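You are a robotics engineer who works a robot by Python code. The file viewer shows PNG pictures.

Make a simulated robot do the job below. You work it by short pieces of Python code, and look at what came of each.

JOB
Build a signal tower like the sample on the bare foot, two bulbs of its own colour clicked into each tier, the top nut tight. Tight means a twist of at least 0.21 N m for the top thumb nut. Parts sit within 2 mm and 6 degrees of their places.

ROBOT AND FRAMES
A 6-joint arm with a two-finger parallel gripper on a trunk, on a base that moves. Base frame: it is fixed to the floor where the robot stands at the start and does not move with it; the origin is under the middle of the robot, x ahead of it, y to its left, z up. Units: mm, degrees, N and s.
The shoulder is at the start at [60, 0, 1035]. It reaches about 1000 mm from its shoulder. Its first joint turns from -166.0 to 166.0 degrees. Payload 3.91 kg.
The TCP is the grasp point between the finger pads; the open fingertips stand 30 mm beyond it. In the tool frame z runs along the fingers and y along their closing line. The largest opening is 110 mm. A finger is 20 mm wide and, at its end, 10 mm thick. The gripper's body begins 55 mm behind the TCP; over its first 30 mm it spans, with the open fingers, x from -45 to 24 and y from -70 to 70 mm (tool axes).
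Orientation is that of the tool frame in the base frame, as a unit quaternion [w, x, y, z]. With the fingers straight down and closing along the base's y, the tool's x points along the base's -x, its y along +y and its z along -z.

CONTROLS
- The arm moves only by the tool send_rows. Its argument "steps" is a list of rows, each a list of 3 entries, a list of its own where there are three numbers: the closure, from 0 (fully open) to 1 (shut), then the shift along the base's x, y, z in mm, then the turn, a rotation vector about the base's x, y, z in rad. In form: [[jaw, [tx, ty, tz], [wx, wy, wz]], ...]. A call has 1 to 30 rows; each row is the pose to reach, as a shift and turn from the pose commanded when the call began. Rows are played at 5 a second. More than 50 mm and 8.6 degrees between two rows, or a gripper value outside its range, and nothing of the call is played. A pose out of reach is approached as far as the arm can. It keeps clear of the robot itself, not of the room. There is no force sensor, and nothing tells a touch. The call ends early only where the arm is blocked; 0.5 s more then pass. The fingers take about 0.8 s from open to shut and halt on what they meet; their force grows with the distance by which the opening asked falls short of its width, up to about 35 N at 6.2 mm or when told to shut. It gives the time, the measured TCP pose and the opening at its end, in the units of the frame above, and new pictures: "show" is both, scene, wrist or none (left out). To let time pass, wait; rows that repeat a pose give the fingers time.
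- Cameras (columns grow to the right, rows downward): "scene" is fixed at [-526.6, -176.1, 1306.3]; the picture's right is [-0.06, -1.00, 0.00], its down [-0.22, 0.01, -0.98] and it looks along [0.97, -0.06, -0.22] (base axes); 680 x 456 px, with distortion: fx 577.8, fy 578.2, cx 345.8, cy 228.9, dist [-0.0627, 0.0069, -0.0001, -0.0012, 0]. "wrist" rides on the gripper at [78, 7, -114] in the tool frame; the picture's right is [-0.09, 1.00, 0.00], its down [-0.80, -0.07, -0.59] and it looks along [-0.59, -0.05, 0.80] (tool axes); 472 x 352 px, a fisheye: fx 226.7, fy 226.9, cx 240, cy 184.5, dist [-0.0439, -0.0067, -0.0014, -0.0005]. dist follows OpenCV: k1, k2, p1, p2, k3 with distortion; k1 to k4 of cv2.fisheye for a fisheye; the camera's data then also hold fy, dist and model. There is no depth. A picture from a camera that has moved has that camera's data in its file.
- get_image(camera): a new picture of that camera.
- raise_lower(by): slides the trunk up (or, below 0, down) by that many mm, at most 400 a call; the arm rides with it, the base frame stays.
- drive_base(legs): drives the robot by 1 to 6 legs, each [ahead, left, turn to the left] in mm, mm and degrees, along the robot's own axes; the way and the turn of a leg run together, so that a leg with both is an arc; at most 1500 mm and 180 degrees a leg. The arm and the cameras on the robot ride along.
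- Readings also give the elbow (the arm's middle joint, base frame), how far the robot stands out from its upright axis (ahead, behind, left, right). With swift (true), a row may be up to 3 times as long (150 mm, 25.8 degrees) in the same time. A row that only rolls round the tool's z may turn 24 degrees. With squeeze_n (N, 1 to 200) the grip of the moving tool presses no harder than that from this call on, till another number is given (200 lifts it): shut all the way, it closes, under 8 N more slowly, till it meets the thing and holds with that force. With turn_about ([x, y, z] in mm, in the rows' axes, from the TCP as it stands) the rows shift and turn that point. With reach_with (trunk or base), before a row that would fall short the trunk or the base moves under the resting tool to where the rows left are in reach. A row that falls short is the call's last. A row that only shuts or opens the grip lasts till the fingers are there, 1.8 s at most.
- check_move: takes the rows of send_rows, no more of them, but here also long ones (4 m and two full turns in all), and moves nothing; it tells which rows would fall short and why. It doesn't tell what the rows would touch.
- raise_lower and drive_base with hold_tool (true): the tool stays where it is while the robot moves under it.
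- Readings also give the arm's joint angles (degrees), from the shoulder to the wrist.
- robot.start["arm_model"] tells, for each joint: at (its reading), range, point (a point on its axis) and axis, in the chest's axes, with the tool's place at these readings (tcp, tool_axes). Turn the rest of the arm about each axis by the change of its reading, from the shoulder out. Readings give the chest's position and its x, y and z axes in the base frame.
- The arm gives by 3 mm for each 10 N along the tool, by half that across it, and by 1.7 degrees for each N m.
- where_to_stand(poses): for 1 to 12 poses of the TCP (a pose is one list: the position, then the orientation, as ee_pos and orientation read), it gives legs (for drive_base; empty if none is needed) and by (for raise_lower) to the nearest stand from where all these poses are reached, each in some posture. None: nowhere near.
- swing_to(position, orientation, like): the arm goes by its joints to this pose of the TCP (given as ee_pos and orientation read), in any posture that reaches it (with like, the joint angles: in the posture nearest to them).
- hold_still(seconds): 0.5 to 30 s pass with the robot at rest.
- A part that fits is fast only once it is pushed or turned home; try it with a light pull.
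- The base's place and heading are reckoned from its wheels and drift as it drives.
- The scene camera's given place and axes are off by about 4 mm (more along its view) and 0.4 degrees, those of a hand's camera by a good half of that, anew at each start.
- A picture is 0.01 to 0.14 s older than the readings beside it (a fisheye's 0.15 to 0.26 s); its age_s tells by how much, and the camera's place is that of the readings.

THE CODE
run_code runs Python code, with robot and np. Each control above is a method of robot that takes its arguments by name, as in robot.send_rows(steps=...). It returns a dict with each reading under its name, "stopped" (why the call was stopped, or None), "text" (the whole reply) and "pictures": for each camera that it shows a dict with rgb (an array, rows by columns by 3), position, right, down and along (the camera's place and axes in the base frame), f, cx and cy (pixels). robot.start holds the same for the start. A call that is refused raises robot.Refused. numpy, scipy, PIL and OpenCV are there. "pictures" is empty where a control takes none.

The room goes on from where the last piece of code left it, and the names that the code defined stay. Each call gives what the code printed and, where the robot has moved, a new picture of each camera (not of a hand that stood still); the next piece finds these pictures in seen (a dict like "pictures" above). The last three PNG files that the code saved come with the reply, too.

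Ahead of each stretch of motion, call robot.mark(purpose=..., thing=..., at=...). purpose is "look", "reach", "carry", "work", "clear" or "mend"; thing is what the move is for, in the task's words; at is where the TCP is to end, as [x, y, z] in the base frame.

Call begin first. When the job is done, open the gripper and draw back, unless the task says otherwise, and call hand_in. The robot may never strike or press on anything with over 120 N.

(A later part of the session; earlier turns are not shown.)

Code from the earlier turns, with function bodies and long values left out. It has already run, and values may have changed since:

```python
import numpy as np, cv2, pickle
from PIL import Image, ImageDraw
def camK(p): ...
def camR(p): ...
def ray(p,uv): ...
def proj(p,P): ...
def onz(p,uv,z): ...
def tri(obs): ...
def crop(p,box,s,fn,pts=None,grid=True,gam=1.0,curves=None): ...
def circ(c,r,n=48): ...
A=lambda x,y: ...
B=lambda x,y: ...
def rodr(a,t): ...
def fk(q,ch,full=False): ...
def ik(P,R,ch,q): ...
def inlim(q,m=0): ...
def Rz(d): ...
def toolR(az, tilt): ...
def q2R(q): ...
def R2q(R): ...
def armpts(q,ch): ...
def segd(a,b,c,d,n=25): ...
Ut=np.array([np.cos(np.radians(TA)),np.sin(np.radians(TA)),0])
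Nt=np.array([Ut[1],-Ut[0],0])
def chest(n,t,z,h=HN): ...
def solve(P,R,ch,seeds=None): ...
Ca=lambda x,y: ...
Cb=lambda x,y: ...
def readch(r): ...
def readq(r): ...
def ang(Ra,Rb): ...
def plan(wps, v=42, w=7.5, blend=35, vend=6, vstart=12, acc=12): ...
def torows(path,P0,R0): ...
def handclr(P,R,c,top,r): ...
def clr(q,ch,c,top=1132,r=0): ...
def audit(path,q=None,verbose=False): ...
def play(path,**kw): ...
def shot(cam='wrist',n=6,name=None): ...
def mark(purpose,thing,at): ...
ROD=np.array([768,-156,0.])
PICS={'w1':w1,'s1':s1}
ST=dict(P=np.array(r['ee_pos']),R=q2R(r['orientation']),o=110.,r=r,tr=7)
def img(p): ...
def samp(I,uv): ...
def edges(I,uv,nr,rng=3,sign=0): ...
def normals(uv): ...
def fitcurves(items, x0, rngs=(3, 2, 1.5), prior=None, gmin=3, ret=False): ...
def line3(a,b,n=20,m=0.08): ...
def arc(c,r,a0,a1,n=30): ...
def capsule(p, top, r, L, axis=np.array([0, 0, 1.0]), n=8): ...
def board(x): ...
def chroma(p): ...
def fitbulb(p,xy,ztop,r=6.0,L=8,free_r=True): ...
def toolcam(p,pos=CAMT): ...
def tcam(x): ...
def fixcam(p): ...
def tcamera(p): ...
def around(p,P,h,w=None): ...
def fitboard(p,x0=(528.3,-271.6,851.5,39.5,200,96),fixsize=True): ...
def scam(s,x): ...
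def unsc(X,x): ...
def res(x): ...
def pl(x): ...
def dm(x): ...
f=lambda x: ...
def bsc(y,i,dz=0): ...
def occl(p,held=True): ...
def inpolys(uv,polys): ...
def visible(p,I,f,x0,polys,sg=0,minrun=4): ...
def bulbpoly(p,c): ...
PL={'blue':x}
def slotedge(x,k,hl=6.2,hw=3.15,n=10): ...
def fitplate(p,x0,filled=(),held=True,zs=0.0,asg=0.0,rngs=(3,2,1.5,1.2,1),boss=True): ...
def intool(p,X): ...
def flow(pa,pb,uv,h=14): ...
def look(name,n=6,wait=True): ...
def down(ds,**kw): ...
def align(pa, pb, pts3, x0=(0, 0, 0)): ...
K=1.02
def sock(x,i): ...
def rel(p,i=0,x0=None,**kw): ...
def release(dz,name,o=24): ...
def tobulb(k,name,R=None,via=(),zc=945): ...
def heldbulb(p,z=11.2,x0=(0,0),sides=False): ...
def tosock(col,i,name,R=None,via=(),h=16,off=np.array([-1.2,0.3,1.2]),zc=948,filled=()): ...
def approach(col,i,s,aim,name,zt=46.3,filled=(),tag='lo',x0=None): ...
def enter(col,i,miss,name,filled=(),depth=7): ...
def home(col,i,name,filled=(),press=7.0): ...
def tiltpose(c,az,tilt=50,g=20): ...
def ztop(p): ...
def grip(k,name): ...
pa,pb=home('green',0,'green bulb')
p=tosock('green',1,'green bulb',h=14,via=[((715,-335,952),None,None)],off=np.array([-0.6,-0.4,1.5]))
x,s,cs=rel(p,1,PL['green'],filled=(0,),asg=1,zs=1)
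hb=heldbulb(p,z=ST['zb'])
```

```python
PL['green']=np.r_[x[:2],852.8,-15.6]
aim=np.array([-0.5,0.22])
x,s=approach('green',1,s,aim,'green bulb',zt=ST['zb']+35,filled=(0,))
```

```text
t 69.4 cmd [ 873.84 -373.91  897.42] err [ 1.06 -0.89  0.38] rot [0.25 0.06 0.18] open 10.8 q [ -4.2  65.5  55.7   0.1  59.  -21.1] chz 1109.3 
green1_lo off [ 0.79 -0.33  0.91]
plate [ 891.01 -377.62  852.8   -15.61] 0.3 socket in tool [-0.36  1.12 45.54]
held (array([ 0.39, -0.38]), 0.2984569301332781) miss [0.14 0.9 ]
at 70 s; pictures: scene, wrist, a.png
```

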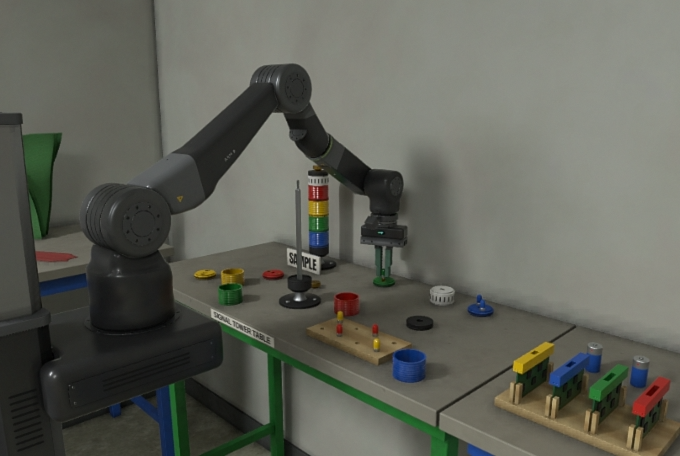

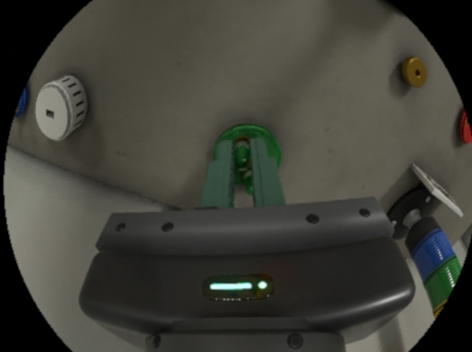

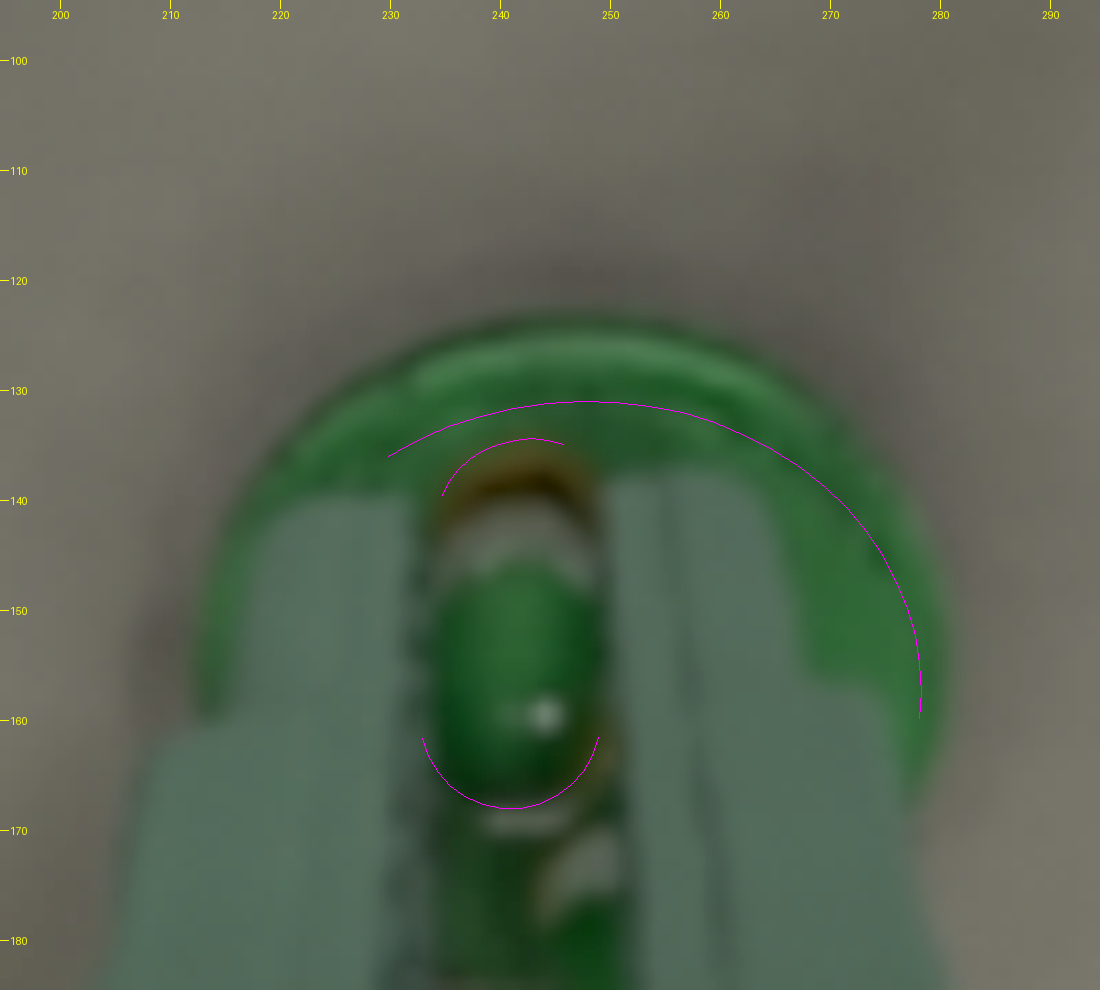

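```python
PL['green']=np.r_[x[:2],852.8,-15.6]
x,s=enter('green',1,np.array([0.1,0.7]),'green bulb',filled=(0,))
h=PICS['green1_in']['Pm'][2]-PL['green'][2]
if h<ST['zb']+31.3: pa,pb=home('green',1,'green bulb',filled=(0,))
```

```text
t 71.0 cmd [ 874.04 -373.23  890.42] err [0.26 0.53 3.08] rot [0.16 0.2  0.18] open 10.8 q [ -4.4  65.9  55.6  -0.1  58.6 -20.9] chz 1109.4 
green1_in off [ 0.17 -0.63  3.29]
TCP above plate top 40.91089723779953
plate [ 891.71 -376.64  852.83  -15.6 ] 0.32 socket in tool [-1.2   2.18 40.87]
held (array([-1.62,  0.18]), 0.13963415716649905)
t 72.5 cmd [ 874.04 -373.23  879.96] err [0.46 1.03 7.34] rot [0.05 0.22 0.18] open 10.8 q [ -4.3  66.5  55.6   0.   57.9 -21. ] chz 1110.0 
green1_home off [0.06 0.22 7.78]
TCP above plate top 34.94308951947505 expected 35.361157136281875
t 74.0 cmd [ 874.04 -373.23  890.76] err [-0.84  1.53  1.44] rot [0.16 0.2  0.18] open 10.8 q [ -4.4  65.9  55.9   0.   58.4 -20.9] chz 1109.3 
green1_pull off [-0.61  0.4   1.02]
rise 4.041812914776074
plate flow in hand picture [0.04 0.05] held [-1.53  0.04] [-1.53  0.09]
plate flow in scene [-0.41 -1.27]
at 75 s; pictures: scene, wrist, a.png, b.png
```

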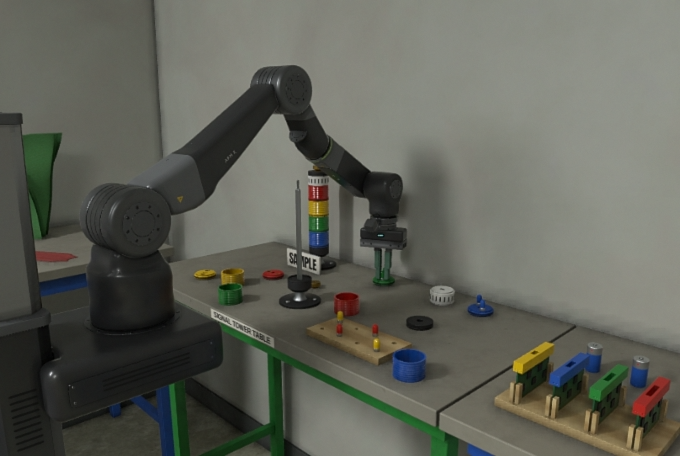

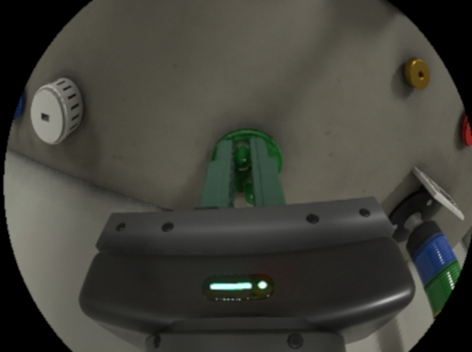

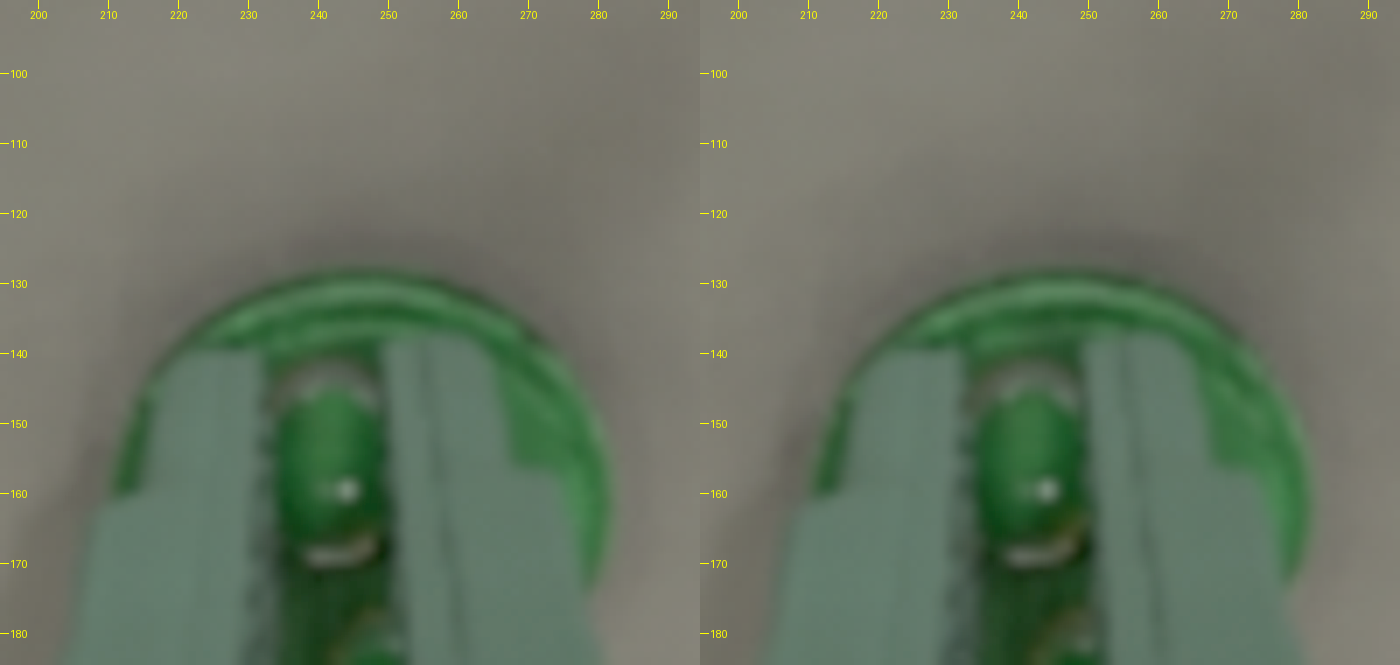

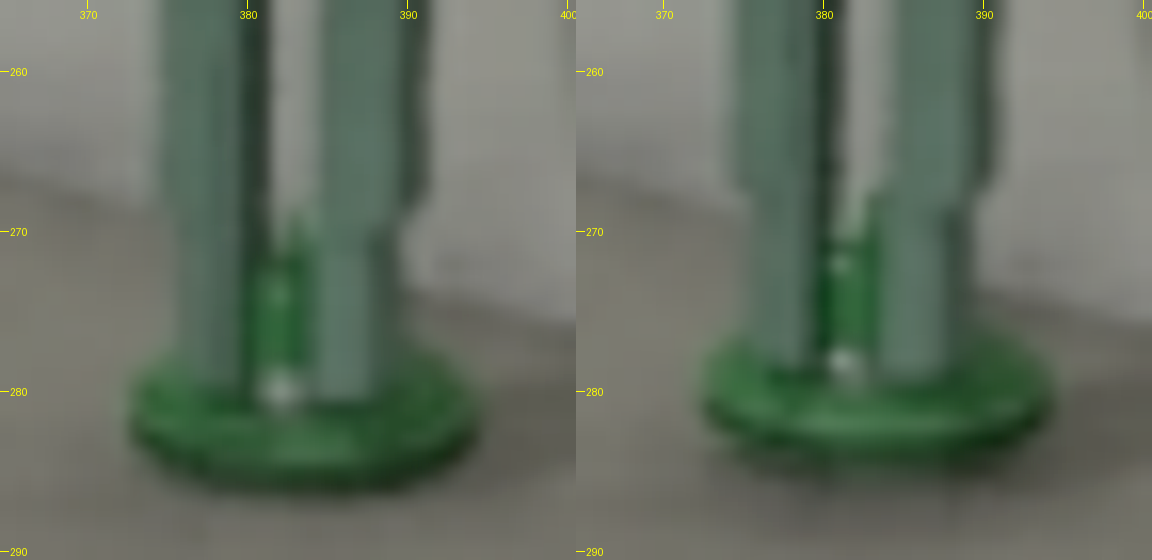

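```python
PL['green']=np.array([889.6,-376.8,852.8,-15.6])
OFFB=np.array([-1.2,0.0,1.0])
release(4.4,'green bulb')
xb=tobulb('y2','yellow bulb',via=[((735,-345,955),None,None)])
p=PICS['y2_pre']; x,rms,c=heldbulb(p,z=p['Pm'][2]-877,sides=True); print(x,rms); crop(p,(190,110,300,200),8,'a.png',gam=0.7,curves=[c])
```

```text
t 75.4 cmd [ 874.04 -373.23  886.36] err [-1.04  0.83  2.14] rot [0.27 0.17 0.18] open 23.8 q [ -4.3  66.3  56.    0.1  58.  -21. ] chz 1109.4 
rows 14 ok True min clear arm/hand rod 42 75 sample 117 143 qend [ 11.  48. 105.   0.  27. -36.] max dq [2. 3. 7. 0. 4. 2.]
t 78.8 cmd [ 604.26 -243.25  886.8 ] err [-1.46  2.25 -0.1 ] rot [-0.05 -0.22  0.18] open 26.1 q [ 10.9  47.3 106.    0.2  26.4 -36.3] chz 1109.2 
y2_pre off [-1.52  1.29 -0.05]
bulb in tool [-1.15 -0.33] 0.3246651092221067
[-1.6 -1.4] 0.4069244924347853
at 79 s; pictures: scene, wrist, a.png
```

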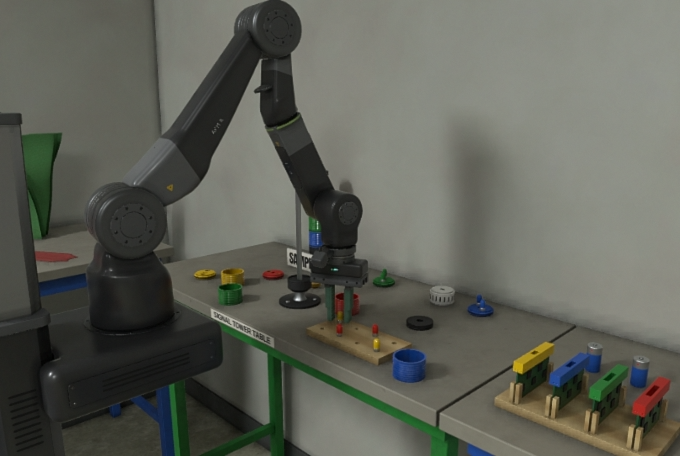

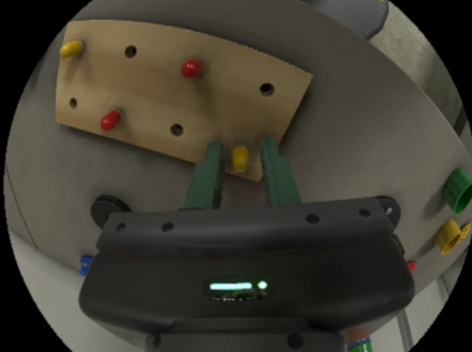

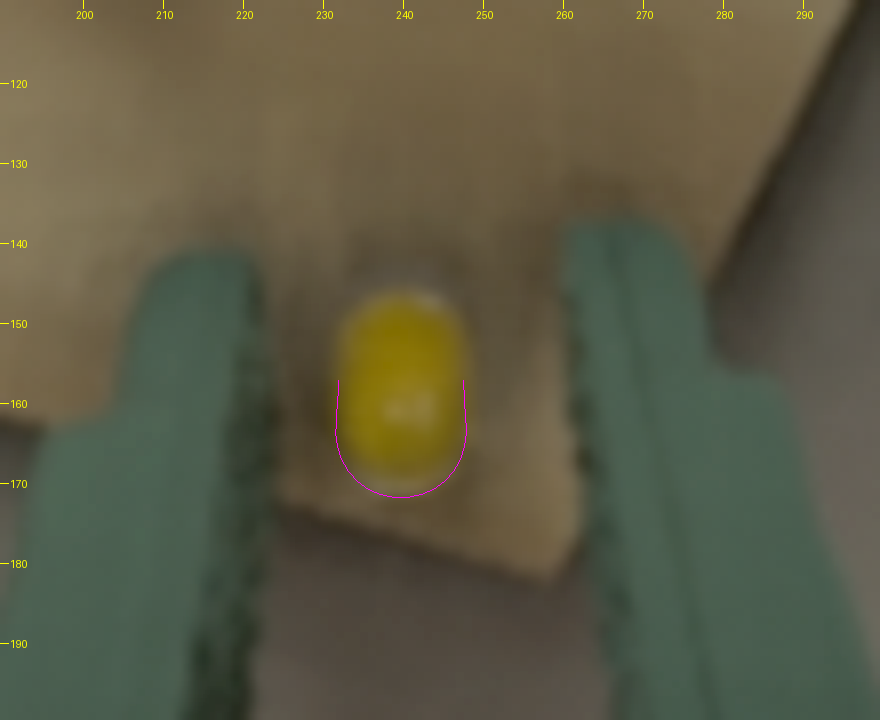

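```python
def satur(p):
    I=img(p); return I.max(2)-I.min(2)
ZG=16.5
def glass(p,z,x0=(0,0),sides=True):
    t=tcamera(p); I=img(p)
    def f(x):
        c=np.array([x[0],x[1],z+ZG]); a=arc(c,5.4,-70,70,14)
        return a
    its=[(t,I,f,0)]
    if sides:
        for sg in (-1,1): its.append((t,I,lambda x,sg=sg:line3([x[0],x[1]+sg*5.4,z+ZG-2],[x[0],x[1]+sg*5.4,z+6],n=8,m=0),0))
    x,rms=fitcurves(its,x0,rngs=(4,3,2,1.5,1) if sides else (2,1.5,1)); return x,rms,[proj(t,f(x)) for _,_,f,_ in its]
for nm,z in (('w8',10.8),('w14',10.8),('blue1_hi',11.4),('green0_hi',11.9),('green0_home',11.9),('green1_hi',11.1)):
    print(nm,glass(PICS[nm],z,sides=False)[:2])
for nm,z in (('w3',10.8),('b1_pre',10.9),('g2_pre',7.8),('g1_pre',11.4),('y2_pre',9.7)):
    x,rms,cs=glass(PICS[nm],z); print(nm,x,rms)
crop(PICS[nm],(210,130,270,180),14,'a.png',gam=0.7,curves=cs)
```

```text
w8 (array([ 0.03, -0.18]), 0.31418987499503315)
w14 (array([-0.08, -0.36]), 0.3411603248178325)
blue1_hi (array([-0.28,  0.06]), 0.25453122976097176)
green0_hi (array([-0.14,  0.04]), 0.25675512427000236)
green0_home (array([-0.05, -0.11]), 0.37488378641678816)
green1_hi (array([ 0.21, -0.08]), 0.2144998480262081)
w3 [-0.29  0.97] 0.22373126965397505
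b1_pre [ 0.9  -2.05] 0.3257417194803975
g2_pre [-1.15  1.6 ] 0.24469807610176603
g1_pre [ 1.36 -0.23] 0.27397344340237145
y2_pre [ 0.93 -1.16] 0.33375317287348827
at 79 s; pictures: a.png
```

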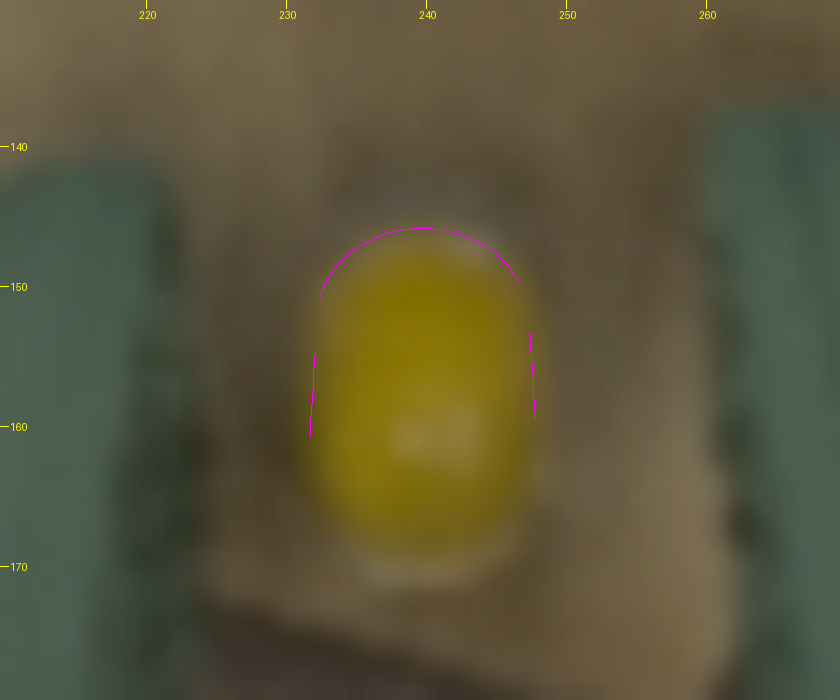

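```python
def grip(k,name,bias=0):
    p=PICS[k+'_pre']; z=ztop(p); x,rms,c=glass(p,z); print('bulb in tool',x,rms); assert rms<0.5
    P=ST['P']+ST['R']@[x[0]-bias,x[1],z-11]; mark('reach',name,P)
    play([(P,ST['R'],21),(P,ST['R'],0)],squeeze_n=25); assert 9.5<ST['r']['opening']<12.5
    p=look(k+'_grip',wait=False); ST['zb']=0.5*(ztop(p)+11)
def TW(n,t,z): return Nt*n+Ut*t+[0,0,z]
print(ROD@Nt,ROD@Ut); ROD=np.array([771.7,-159.2,0.])
VIA=[(TW(475,400,955),None,None),(TW(470,560,955),None,None)]
grip('y2','yellow bulb',0.4)
p=tosock('yellow',0,'yellow bulb',h=16,via=VIA,off=np.array([-0.5,0,1.2]))
x,s,cs=rel(p,0,PL['yellow'],zs=0.7); hb=glass(p,ST['zb'],sides=False); print(hb[:2],heldbulb(p,ST['zb'])[:2],ST['zb'])
crop(p,(190,80,290,180),11,'a.png',gam=0.9,curves=cs+hb[2])
```

```text
617.3994317511858 482.67788604131505
apex z in tool 9.75 10.77
bulb in tool [ 0.64 -1.17] 0.3698525522919223
t 80.4 cmd [ 603.54 -244.21  887.54] err [-2.04  1.41  0.36] rot [ 0.09 -0.14  0.18] open 11.1 q [ 11.1  47.4 105.7   0.3  26.9 -36.6] chz 1109.3 
y2_grip off [-2.41  1.26  1.22]
apex z in tool 11.76 11.3
rows 20 ok True min clear arm/hand rod 58 74 sample 239 201 qend [-52.  54.  80.  -0.  46.  27.] max dq [9. 4. 7. 0. 4. 9.]
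t 85.4 cmd [1007.28   92.66  912.  ] err [-0.98  2.64  0.8 ] rot [0.02 0.11 0.18] open 11.1 q [-52.1  53.4  81.    0.1  45.5  26.7] chz 1108.5 
yellow0_hi off [-0.67  1.84  0.87]
plate [990.64  96.28 852.37  -4.87] 0.31 socket in tool [-0.15  0.48 60.5 ]
(array([0.77, 0.97]), 0.33362862257809434) (array([-0.97, -0.11]), 0.1436313457709781) 11.264156034428794
at 86 s; pictures: scene, wrist, a.png
```

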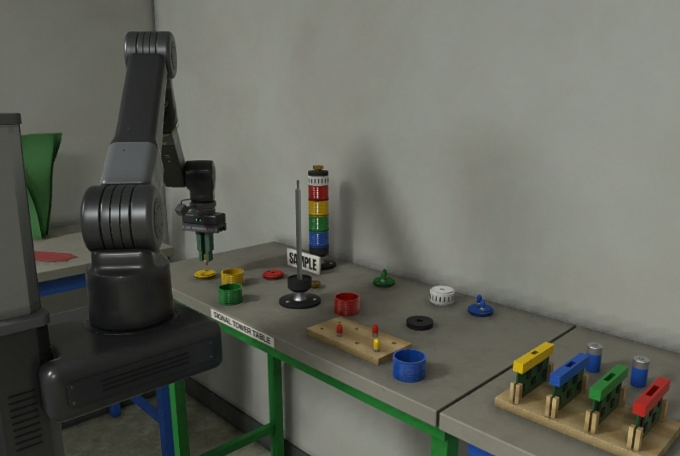

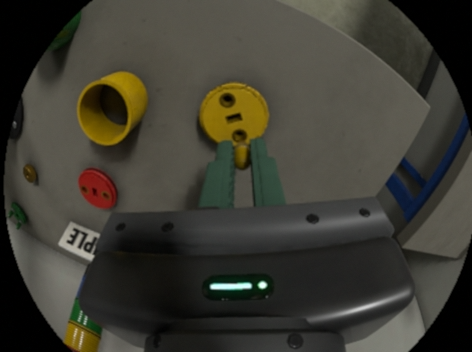

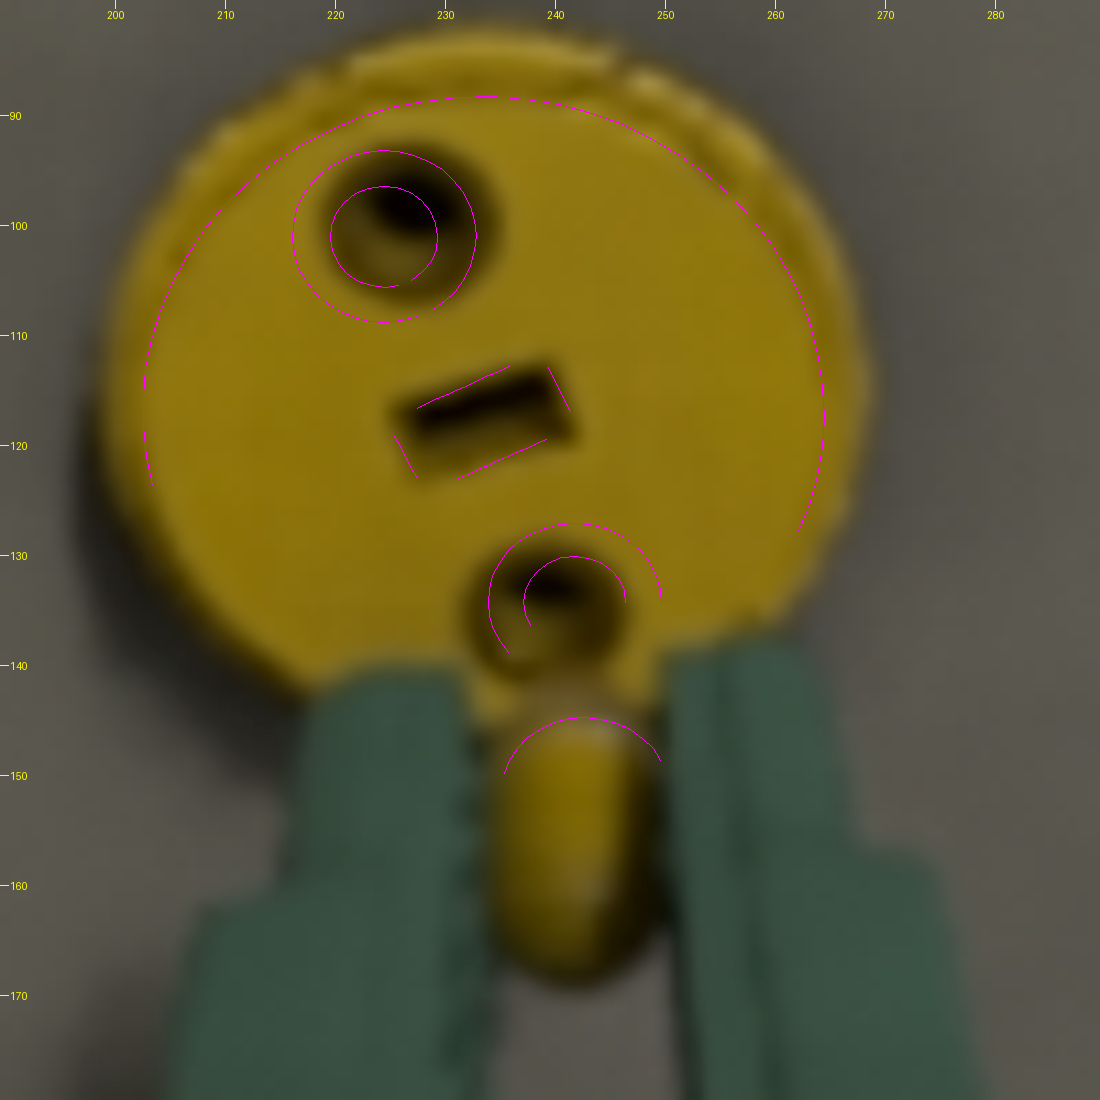

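```python
def fitplate(p,x0,filled=(),held=True,zs=0.0,asg=0.0,rngs=(3.5,2.5,2,1.5,1.2,1),boss=True):
    I=img(p); x=np.array(x0,float); z0=x[2]; a0=x[3]; col=p.get('col')
    Ir={'blue':I[...,0]-I[...,2],'green':I[...,0]-I[...,1],'yellow':-I.mean(2),'red':I[...,1]-I[...,0]}[col or 'blue']
    for rg in rngs:
        polys=occl(p,held)+[bulbpoly(p,sock(x,i)) for i in filled]; its=[]
        for i in (0,1):
            if i in filled: continue
            f=lambda x,i=i:arc(sock(x,i),6.52*K,0,350,36)
            uv=proj(p,f(x)); sg=1 if (normals(uv)*(uv.mean(0)-uv)).sum()>0 else -1
            its+=visible(p,Ir,f,x,polys,sg=sg)
            if rg<1.5 and col in('blue','green',None): its+=visible(p,I,lambda x,i=i:arc(sock(x,i),3.82*K,0,345,24),x,polys)
        if rg<2.5:
            for k in range(4): its+=visible(p,I,lambda x,k=k:slotedge(x,k),x,polys)
        if rg<1.5 and boss:
            a=np.degrees(np.arctan2(*(p['position']-x[:3])[[1,0]]))
            its+=visible(p,I,lambda x:arc(x[:3],24.9*K,a-105,a+105,40),x,polys)
        x,rms=fitcurves(its,x,rngs=(rg,),gmin=1.5,prior=lambda x:np.r_[(x[2]-z0)*(zs if rg<2 else 10),(x[3]-a0)*asg])
    return x,rms,[proj(p,f(x)) for _,_,f,_ in its]
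x,s,cs=rel(p,0,PL['yellow'],zs=0.7)
crop(p,(190,80,290,180),9,'b.png',gam=0.9,curves=cs)
assert abs(x[3]+11.5)<2.5
PL['yellow']=np.r_[x[:2],853.0,x[3]]
aim=np.array([-0.65,0.2])
x,s=approach('yellow',0,s,aim,'yellow bulb',zt=ST['zb']+35)
```

```text
plate [990.68  96.18 852.08 -12.81] 0.36 socket in tool [-0.85 -1.77 60.79]
t 86.8 cmd [1006.63   90.79  897.48] err [-0.73  0.21  0.82] rot [-0.09  0.14  0.18] open 11.1 q [-51.8  54.8  81.1   0.1  44.   26.4] chz 1108.5 
yellow0_lo off [-0.79  0.19  1.12]
plate [990.5   95.4  852.38 -12.74] 0.36 socket in tool [-0.25  0.99 46.22]
held (array([-0.91, -0.13]), 0.20492410767787564) miss [0.4  0.79]
at 87 s; pictures: scene, wrist, b.png, a.png
```

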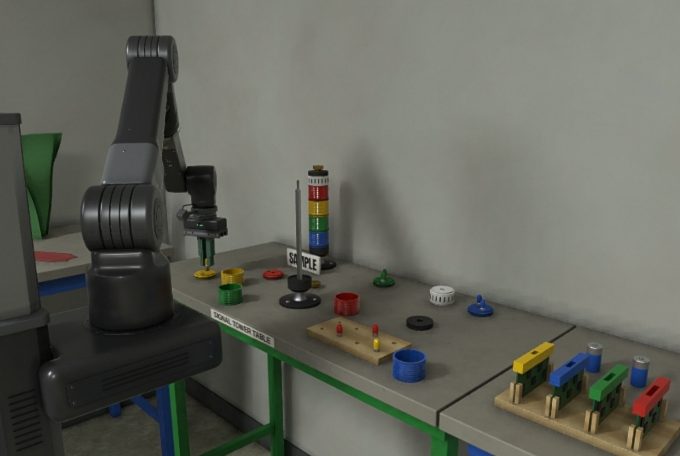

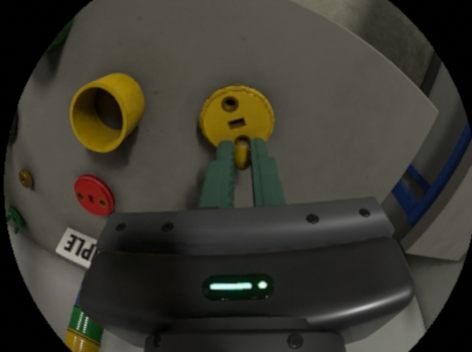

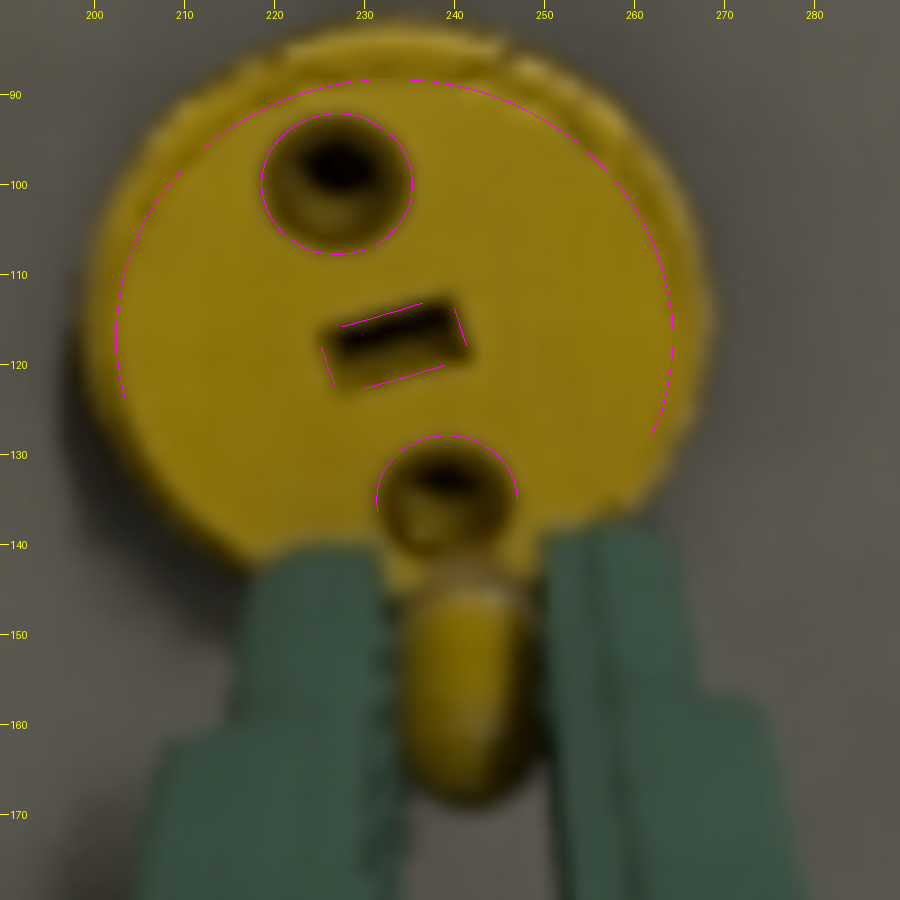

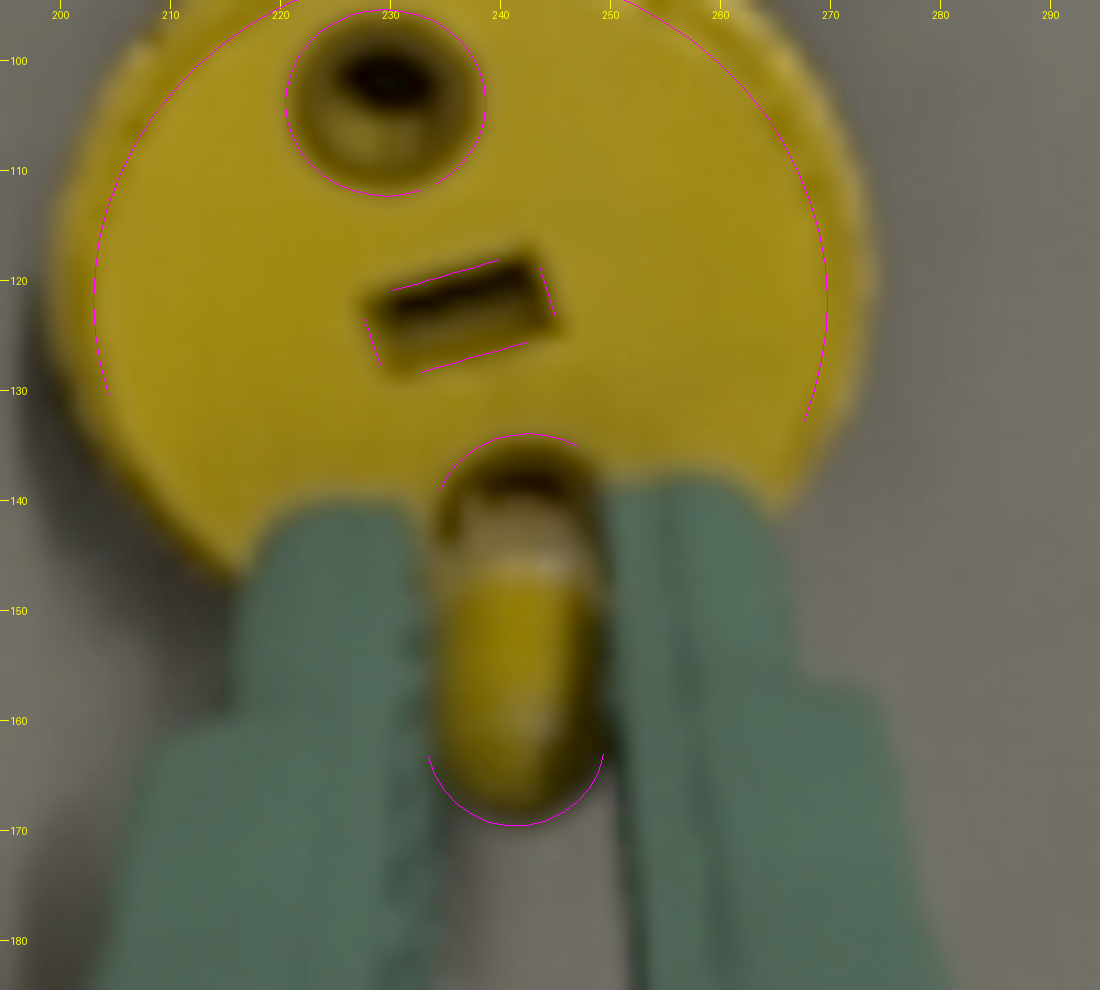

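```python
PL['yellow']=np.r_[x[:2],852.7,x[3]]
x,s=enter('yellow',0,np.array([0.3,0.75]),'yellow bulb')
h=0.5*(PICS['yellow0_in']['Pm'][2]-PL['yellow'][2]+s[2])
if h<ST['zb']+31.3:
    pa,pb=home('yellow',0,'yellow bulb')
    for p in (pa,pb): x,s,cs=rel(p,0,PL['yellow'],asg=0.5)
```

```text
t 88.5 cmd [1006.67   91.6   890.48] err [-0.67 -0.4   2.72] rot [-0.09  0.14  0.18] open 11.1 q [-51.8  55.4  81.1   0.1  43.4  26.5] chz 1108.6 
yellow0_in off [-0.76 -0.42  3.19]
TCP above plate top 40.970806012913044
plate [991.33  94.93 851.83 -13.98] 0.38 socket in tool [-1.26  0.42 41.84]
held (array([-0.96, -0.2 ]), 0.20661190998021295)
t 89.9 cmd [1006.67   91.6   879.96] err [0.53 0.4  8.44] rot [-0.16 -0.2   0.29] open 11.1 q [-51.8  56.1  81.   -0.1  42.7  26.6] chz 1108.6 
yellow0_home off [-0.44  0.29  7.89]
TCP above plate top 35.15640811327103 expected 35.4641560344288
t 91.4 cmd [1006.67   91.6   890.76] err [-0.57  0.8   1.44] rot [ 0.11 -0.02  0.29] open 11.1 q [-51.8  55.4  81.2   0.1  43.3  26.5] chz 1109.3 
yellow0_pull off [-0.56  0.39  1.26]
rise 4.171863395117157
plate flow in hand picture [ 0.19 -0.03] held [0.22 1.3 ] [-0.85 -0.09]
plate flow in scene [-0.13 -1.41]
plate [991.98  95.62 851.21 -13.91] 0.3 socket in tool [-1.33  0.5  36.65]
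plate [991.74  95.82 855.   -13.97] 0.29 socket in tool [-1.39  0.48 37.03]
at 92 s; pictures: scene, wrist, a.png, b.png
```

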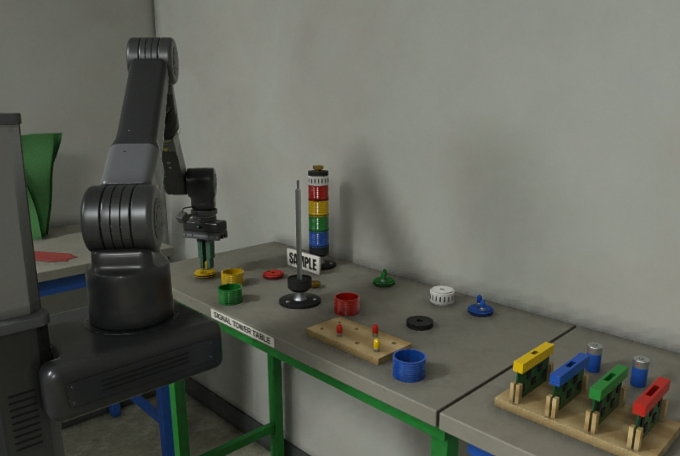

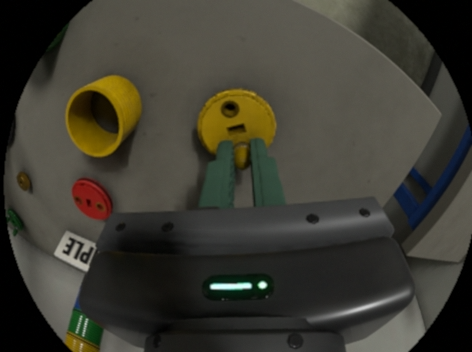

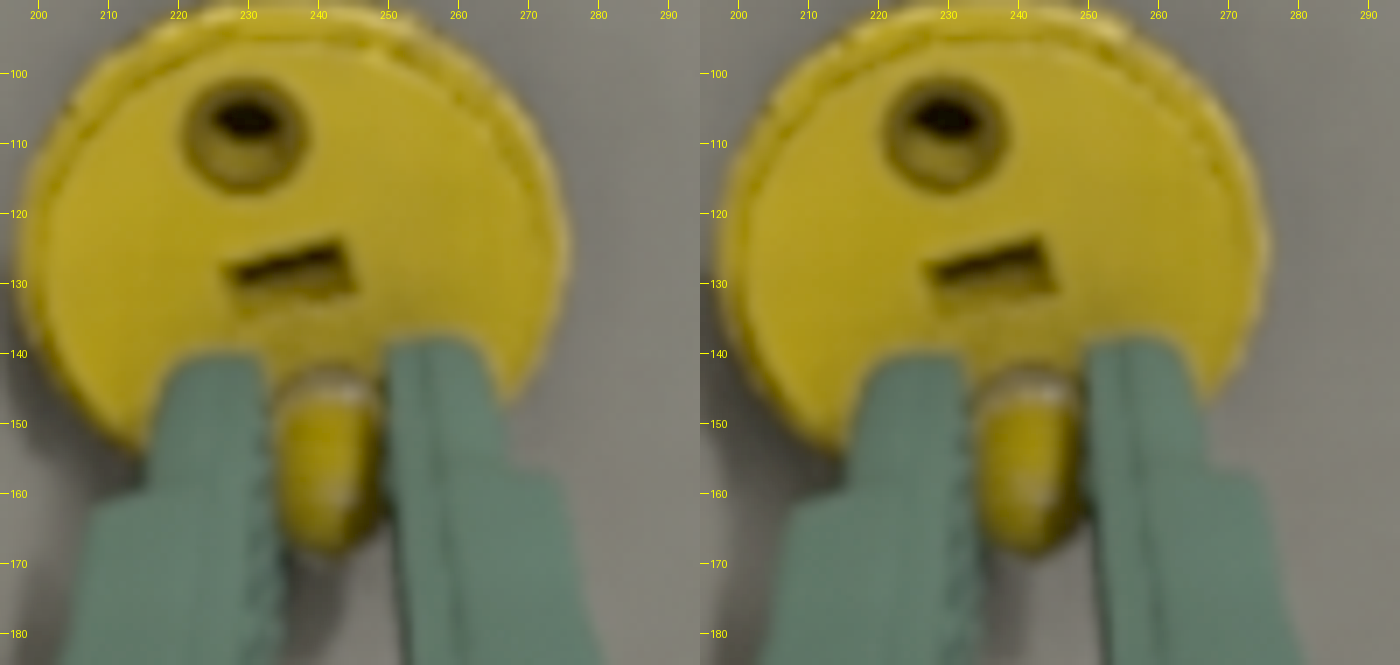

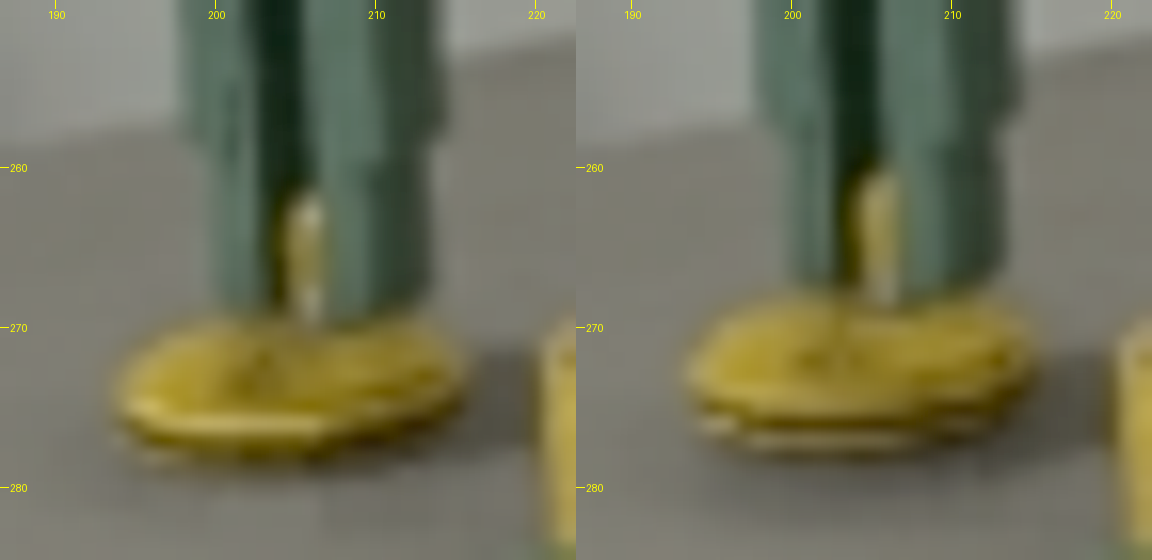

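```python
PL['yellow']=np.array([991.4,96.0,852.7,-13.8])
release(4.4,'yellow bulb')
xb=tobulb('y1','yellow bulb',via=[(TW(470,560,955),None,None),(TW(475,400,955),None,None)])
p=PICS['y1_pre']; x,rms,c=glass(p,z=p['Pm'][2]-877); print(x,rms); crop(p,(190,110,300,200),8,'a.png',gam=0.7,curves=c)
```

```text
t 92.7 cmd [1006.67   91.6   886.36] err [-1.27  1.6   1.94] rot [0.02 0.11 0.29] open 23.7 q [-51.9  55.9  81.1   0.1  43.   26.5] chz 1109.3 
rows 23 ok True min clear arm/hand rod 94 75 sample 238 200 qend [ 33.  50. 100.   0.  31. -58.] max dq [9. 4. 7. 0. 4. 9.]
t 98.5 cmd [ 456.74 -300.15  886.8 ] err [-0.54  0.15  1.9 ] rot [ 0.09 -0.14  0.29] open 25.8 q [ 32.6  49.1  99.9   0.4  31.1 -58.3] chz 1108.4 
y1_pre off [-0.45 -0.31  1.57]
bulb in tool [1.71 0.78] 0.3152024677949289
[1.61 0.  ] 0.46699664089158055
at 99 s; pictures: scene, wrist, a.png
```

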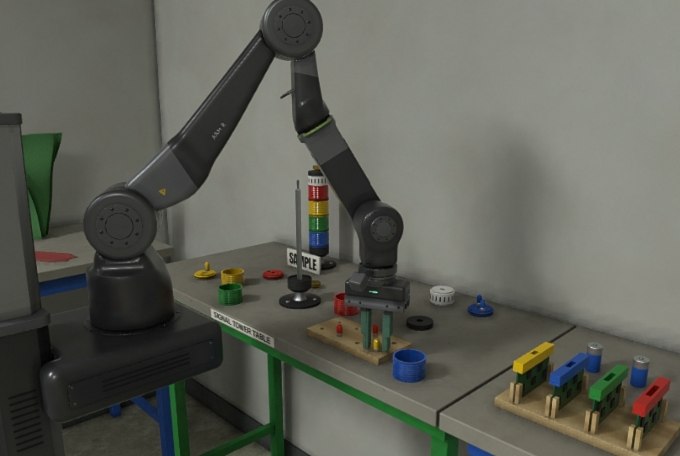

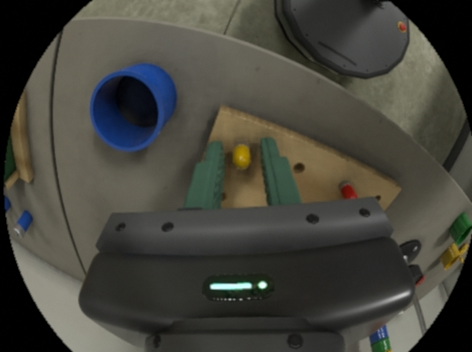

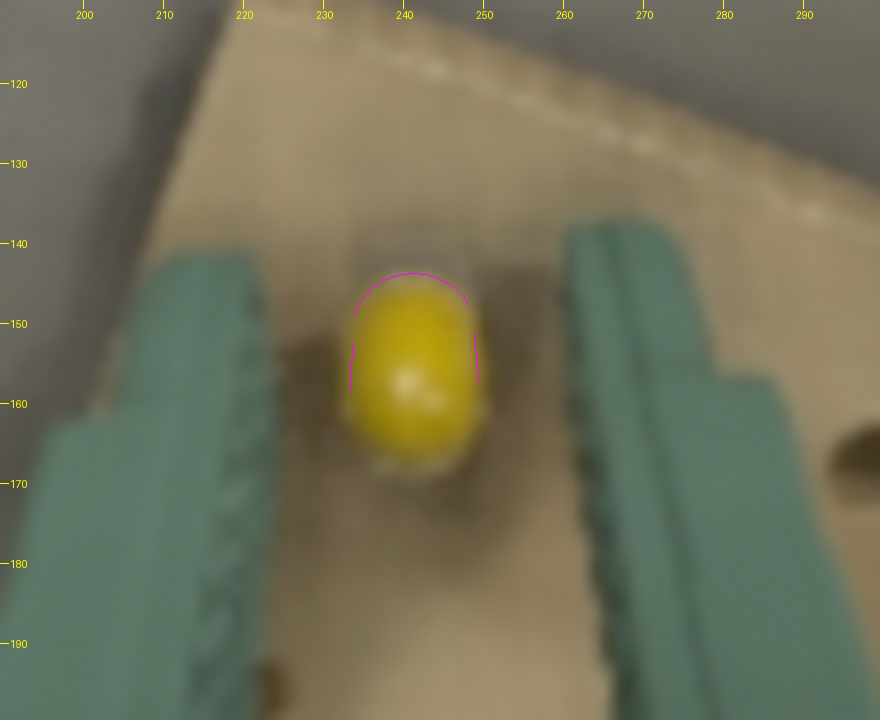

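```python
grip('y1','yellow bulb',0.9)
p=tosock('yellow',1,'yellow bulb',h=14,via=VIA,off=np.array([-0.7,0.8,1.0]))
x,s,cs=rel(p,1,PL['yellow'],filled=(0,),asg=1,zs=1); hb=heldbulb(p,z=ST['zb']); print(hb[:2],glass(p,ST['zb'],sides=False)[:2],ST['zb'])
crop(p,(195,100,295,190),11,'a.png',gam=0.9,curves=cs+[hb[2]])
Image.fromarray(np.hstack([crop(q,(225,125,258,175),14,None,gam=0.7) for q in (PICS['yellow0_hi'],p)])).save('b.png')
```

```text
apex z in tool 11.37 11.37
bulb in tool [1.61 0.  ] 0.46699664089158055
t 101.6 cmd [ 456.1  -299.85  886.43] err [-0.2  -0.25  2.17] rot [ 0.15 -0.39  0.29] open 11.3 q [ 32.7  49.1  99.8   0.5  31.1 -58.4] chz 1108.4 
y1_grip off [-0.01 -0.42  1.86]
apex z in tool 11.29 11.29
rows 23 ok True min clear arm/hand rod 95 74 sample 253 217 qend [-53.  52.  86.  -0.  42.  28.] max dq [8. 4. 6. 1. 3. 8.]
t 107.4 cmd [976.25  99.09 909.7 ] err [-0.85 -0.39  3.8 ] rot [ 0.06 -0.25  0.29] open 11.3 q [-52.6  50.9  87.2   0.1  41.7  27.2] chz 1110.1 
yellow1_hi off [-1.05 -0.72  3.61]
plate [991.37  96.37 852.61 -13.42] 0.31 socket in tool [ 0.66  1.55 60.7 ]
(array([-0.17, -0.06]), 0.2994653672609041) (array([0.83, 0.83]), 0.3234825084760322) 11.14541154124646
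at 108 s; pictures: scene, wrist, a.png, b.png
```

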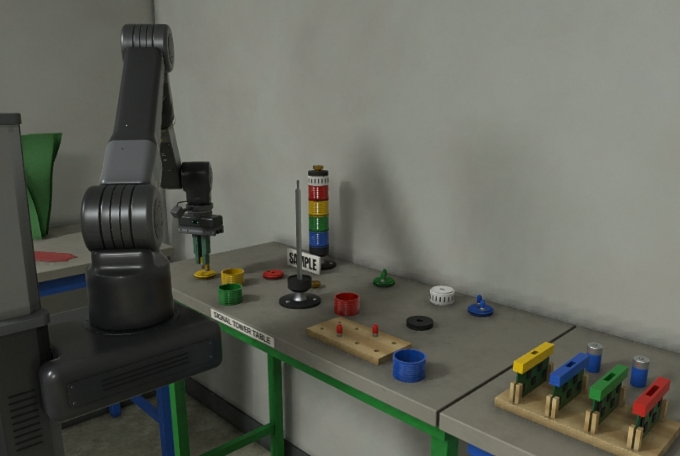

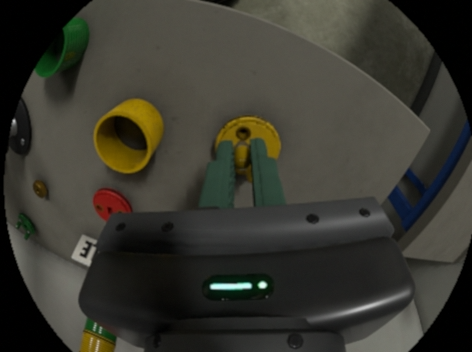

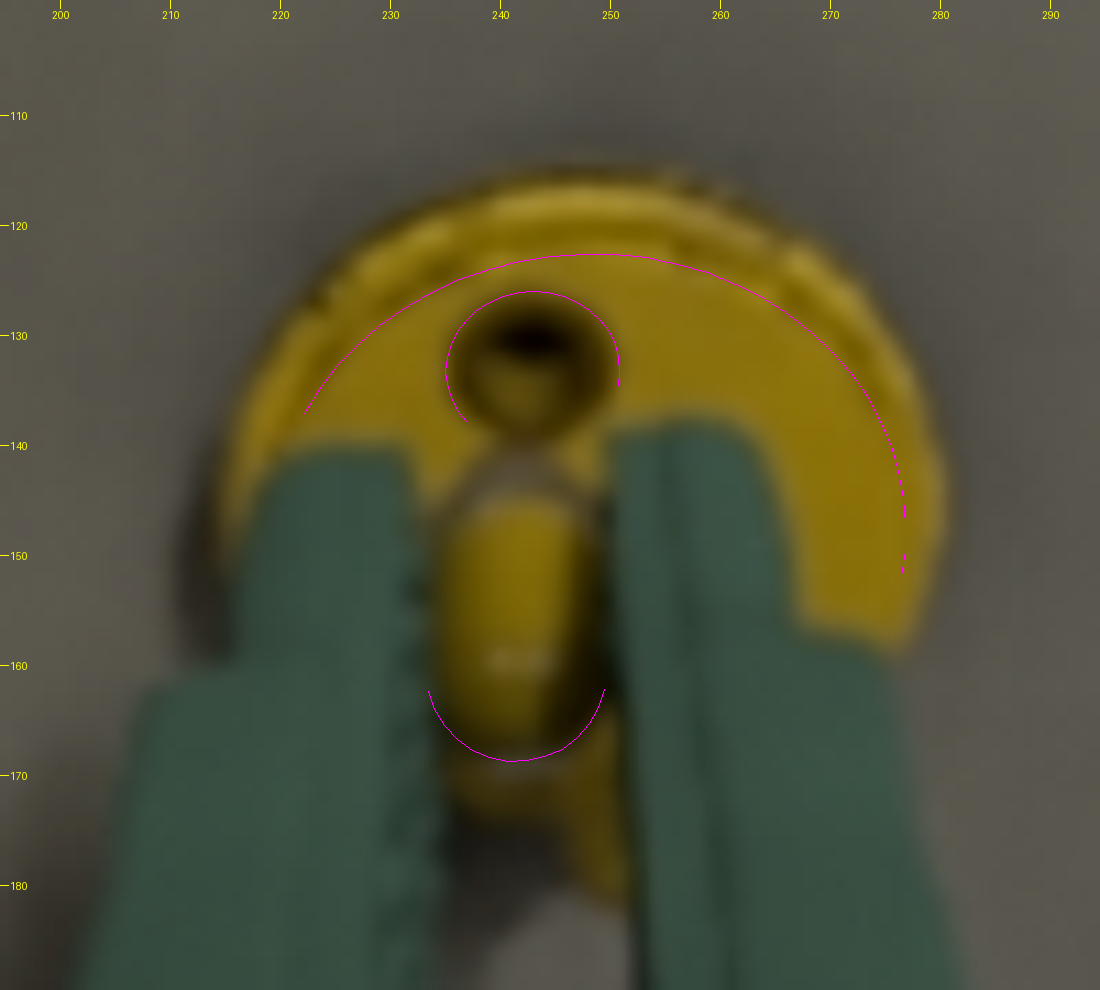

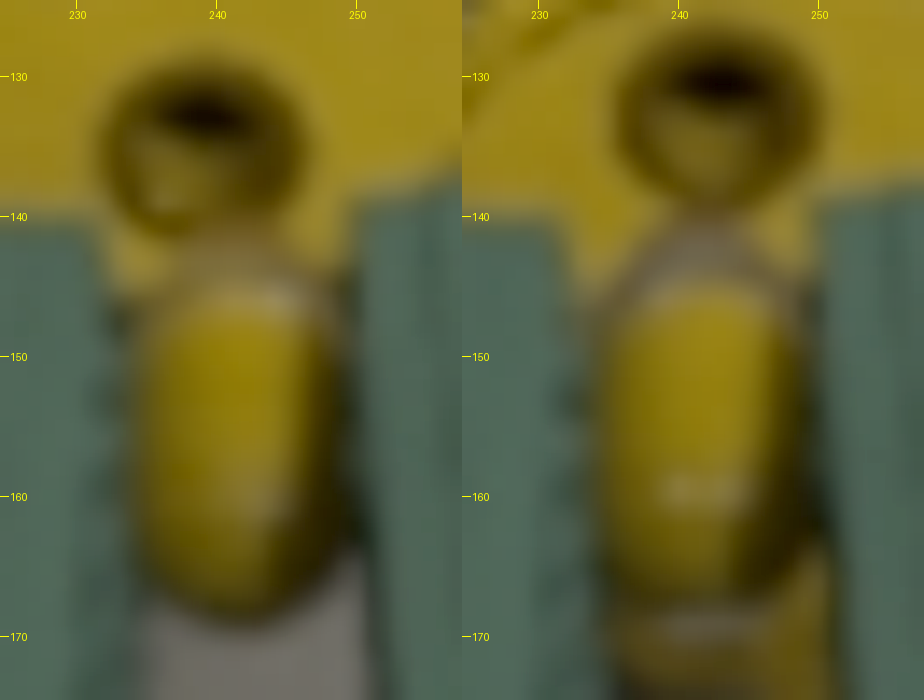

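```python
PL['yellow']=np.r_[x[:2],852.7,-13.6]
aim=np.array([-0.05,0.35])
x,s=approach('yellow',1,s,aim,'yellow bulb',zt=ST['zb']+35,filled=(0,))
```

```text
t 108.8 cmd [976.12 100.48 895.15] err [-0.02 -0.18  0.55] rot [ 0.06 -0.25  0.29] open 11.3 q [-52.8  52.6  87.1   0.1  40.   27.4] chz 1110.2 
yellow1_lo off [-0.74 -0.42  1.32]
plate [990.19  96.9  852.75 -13.57] 0.35 socket in tool [ 1.32  0.09 43.72]
held (array([-1.4 , -0.48]), 0.24359610150703973) miss [ 1.37 -0.26]
at 109 s; pictures: scene, wrist, a.png
```

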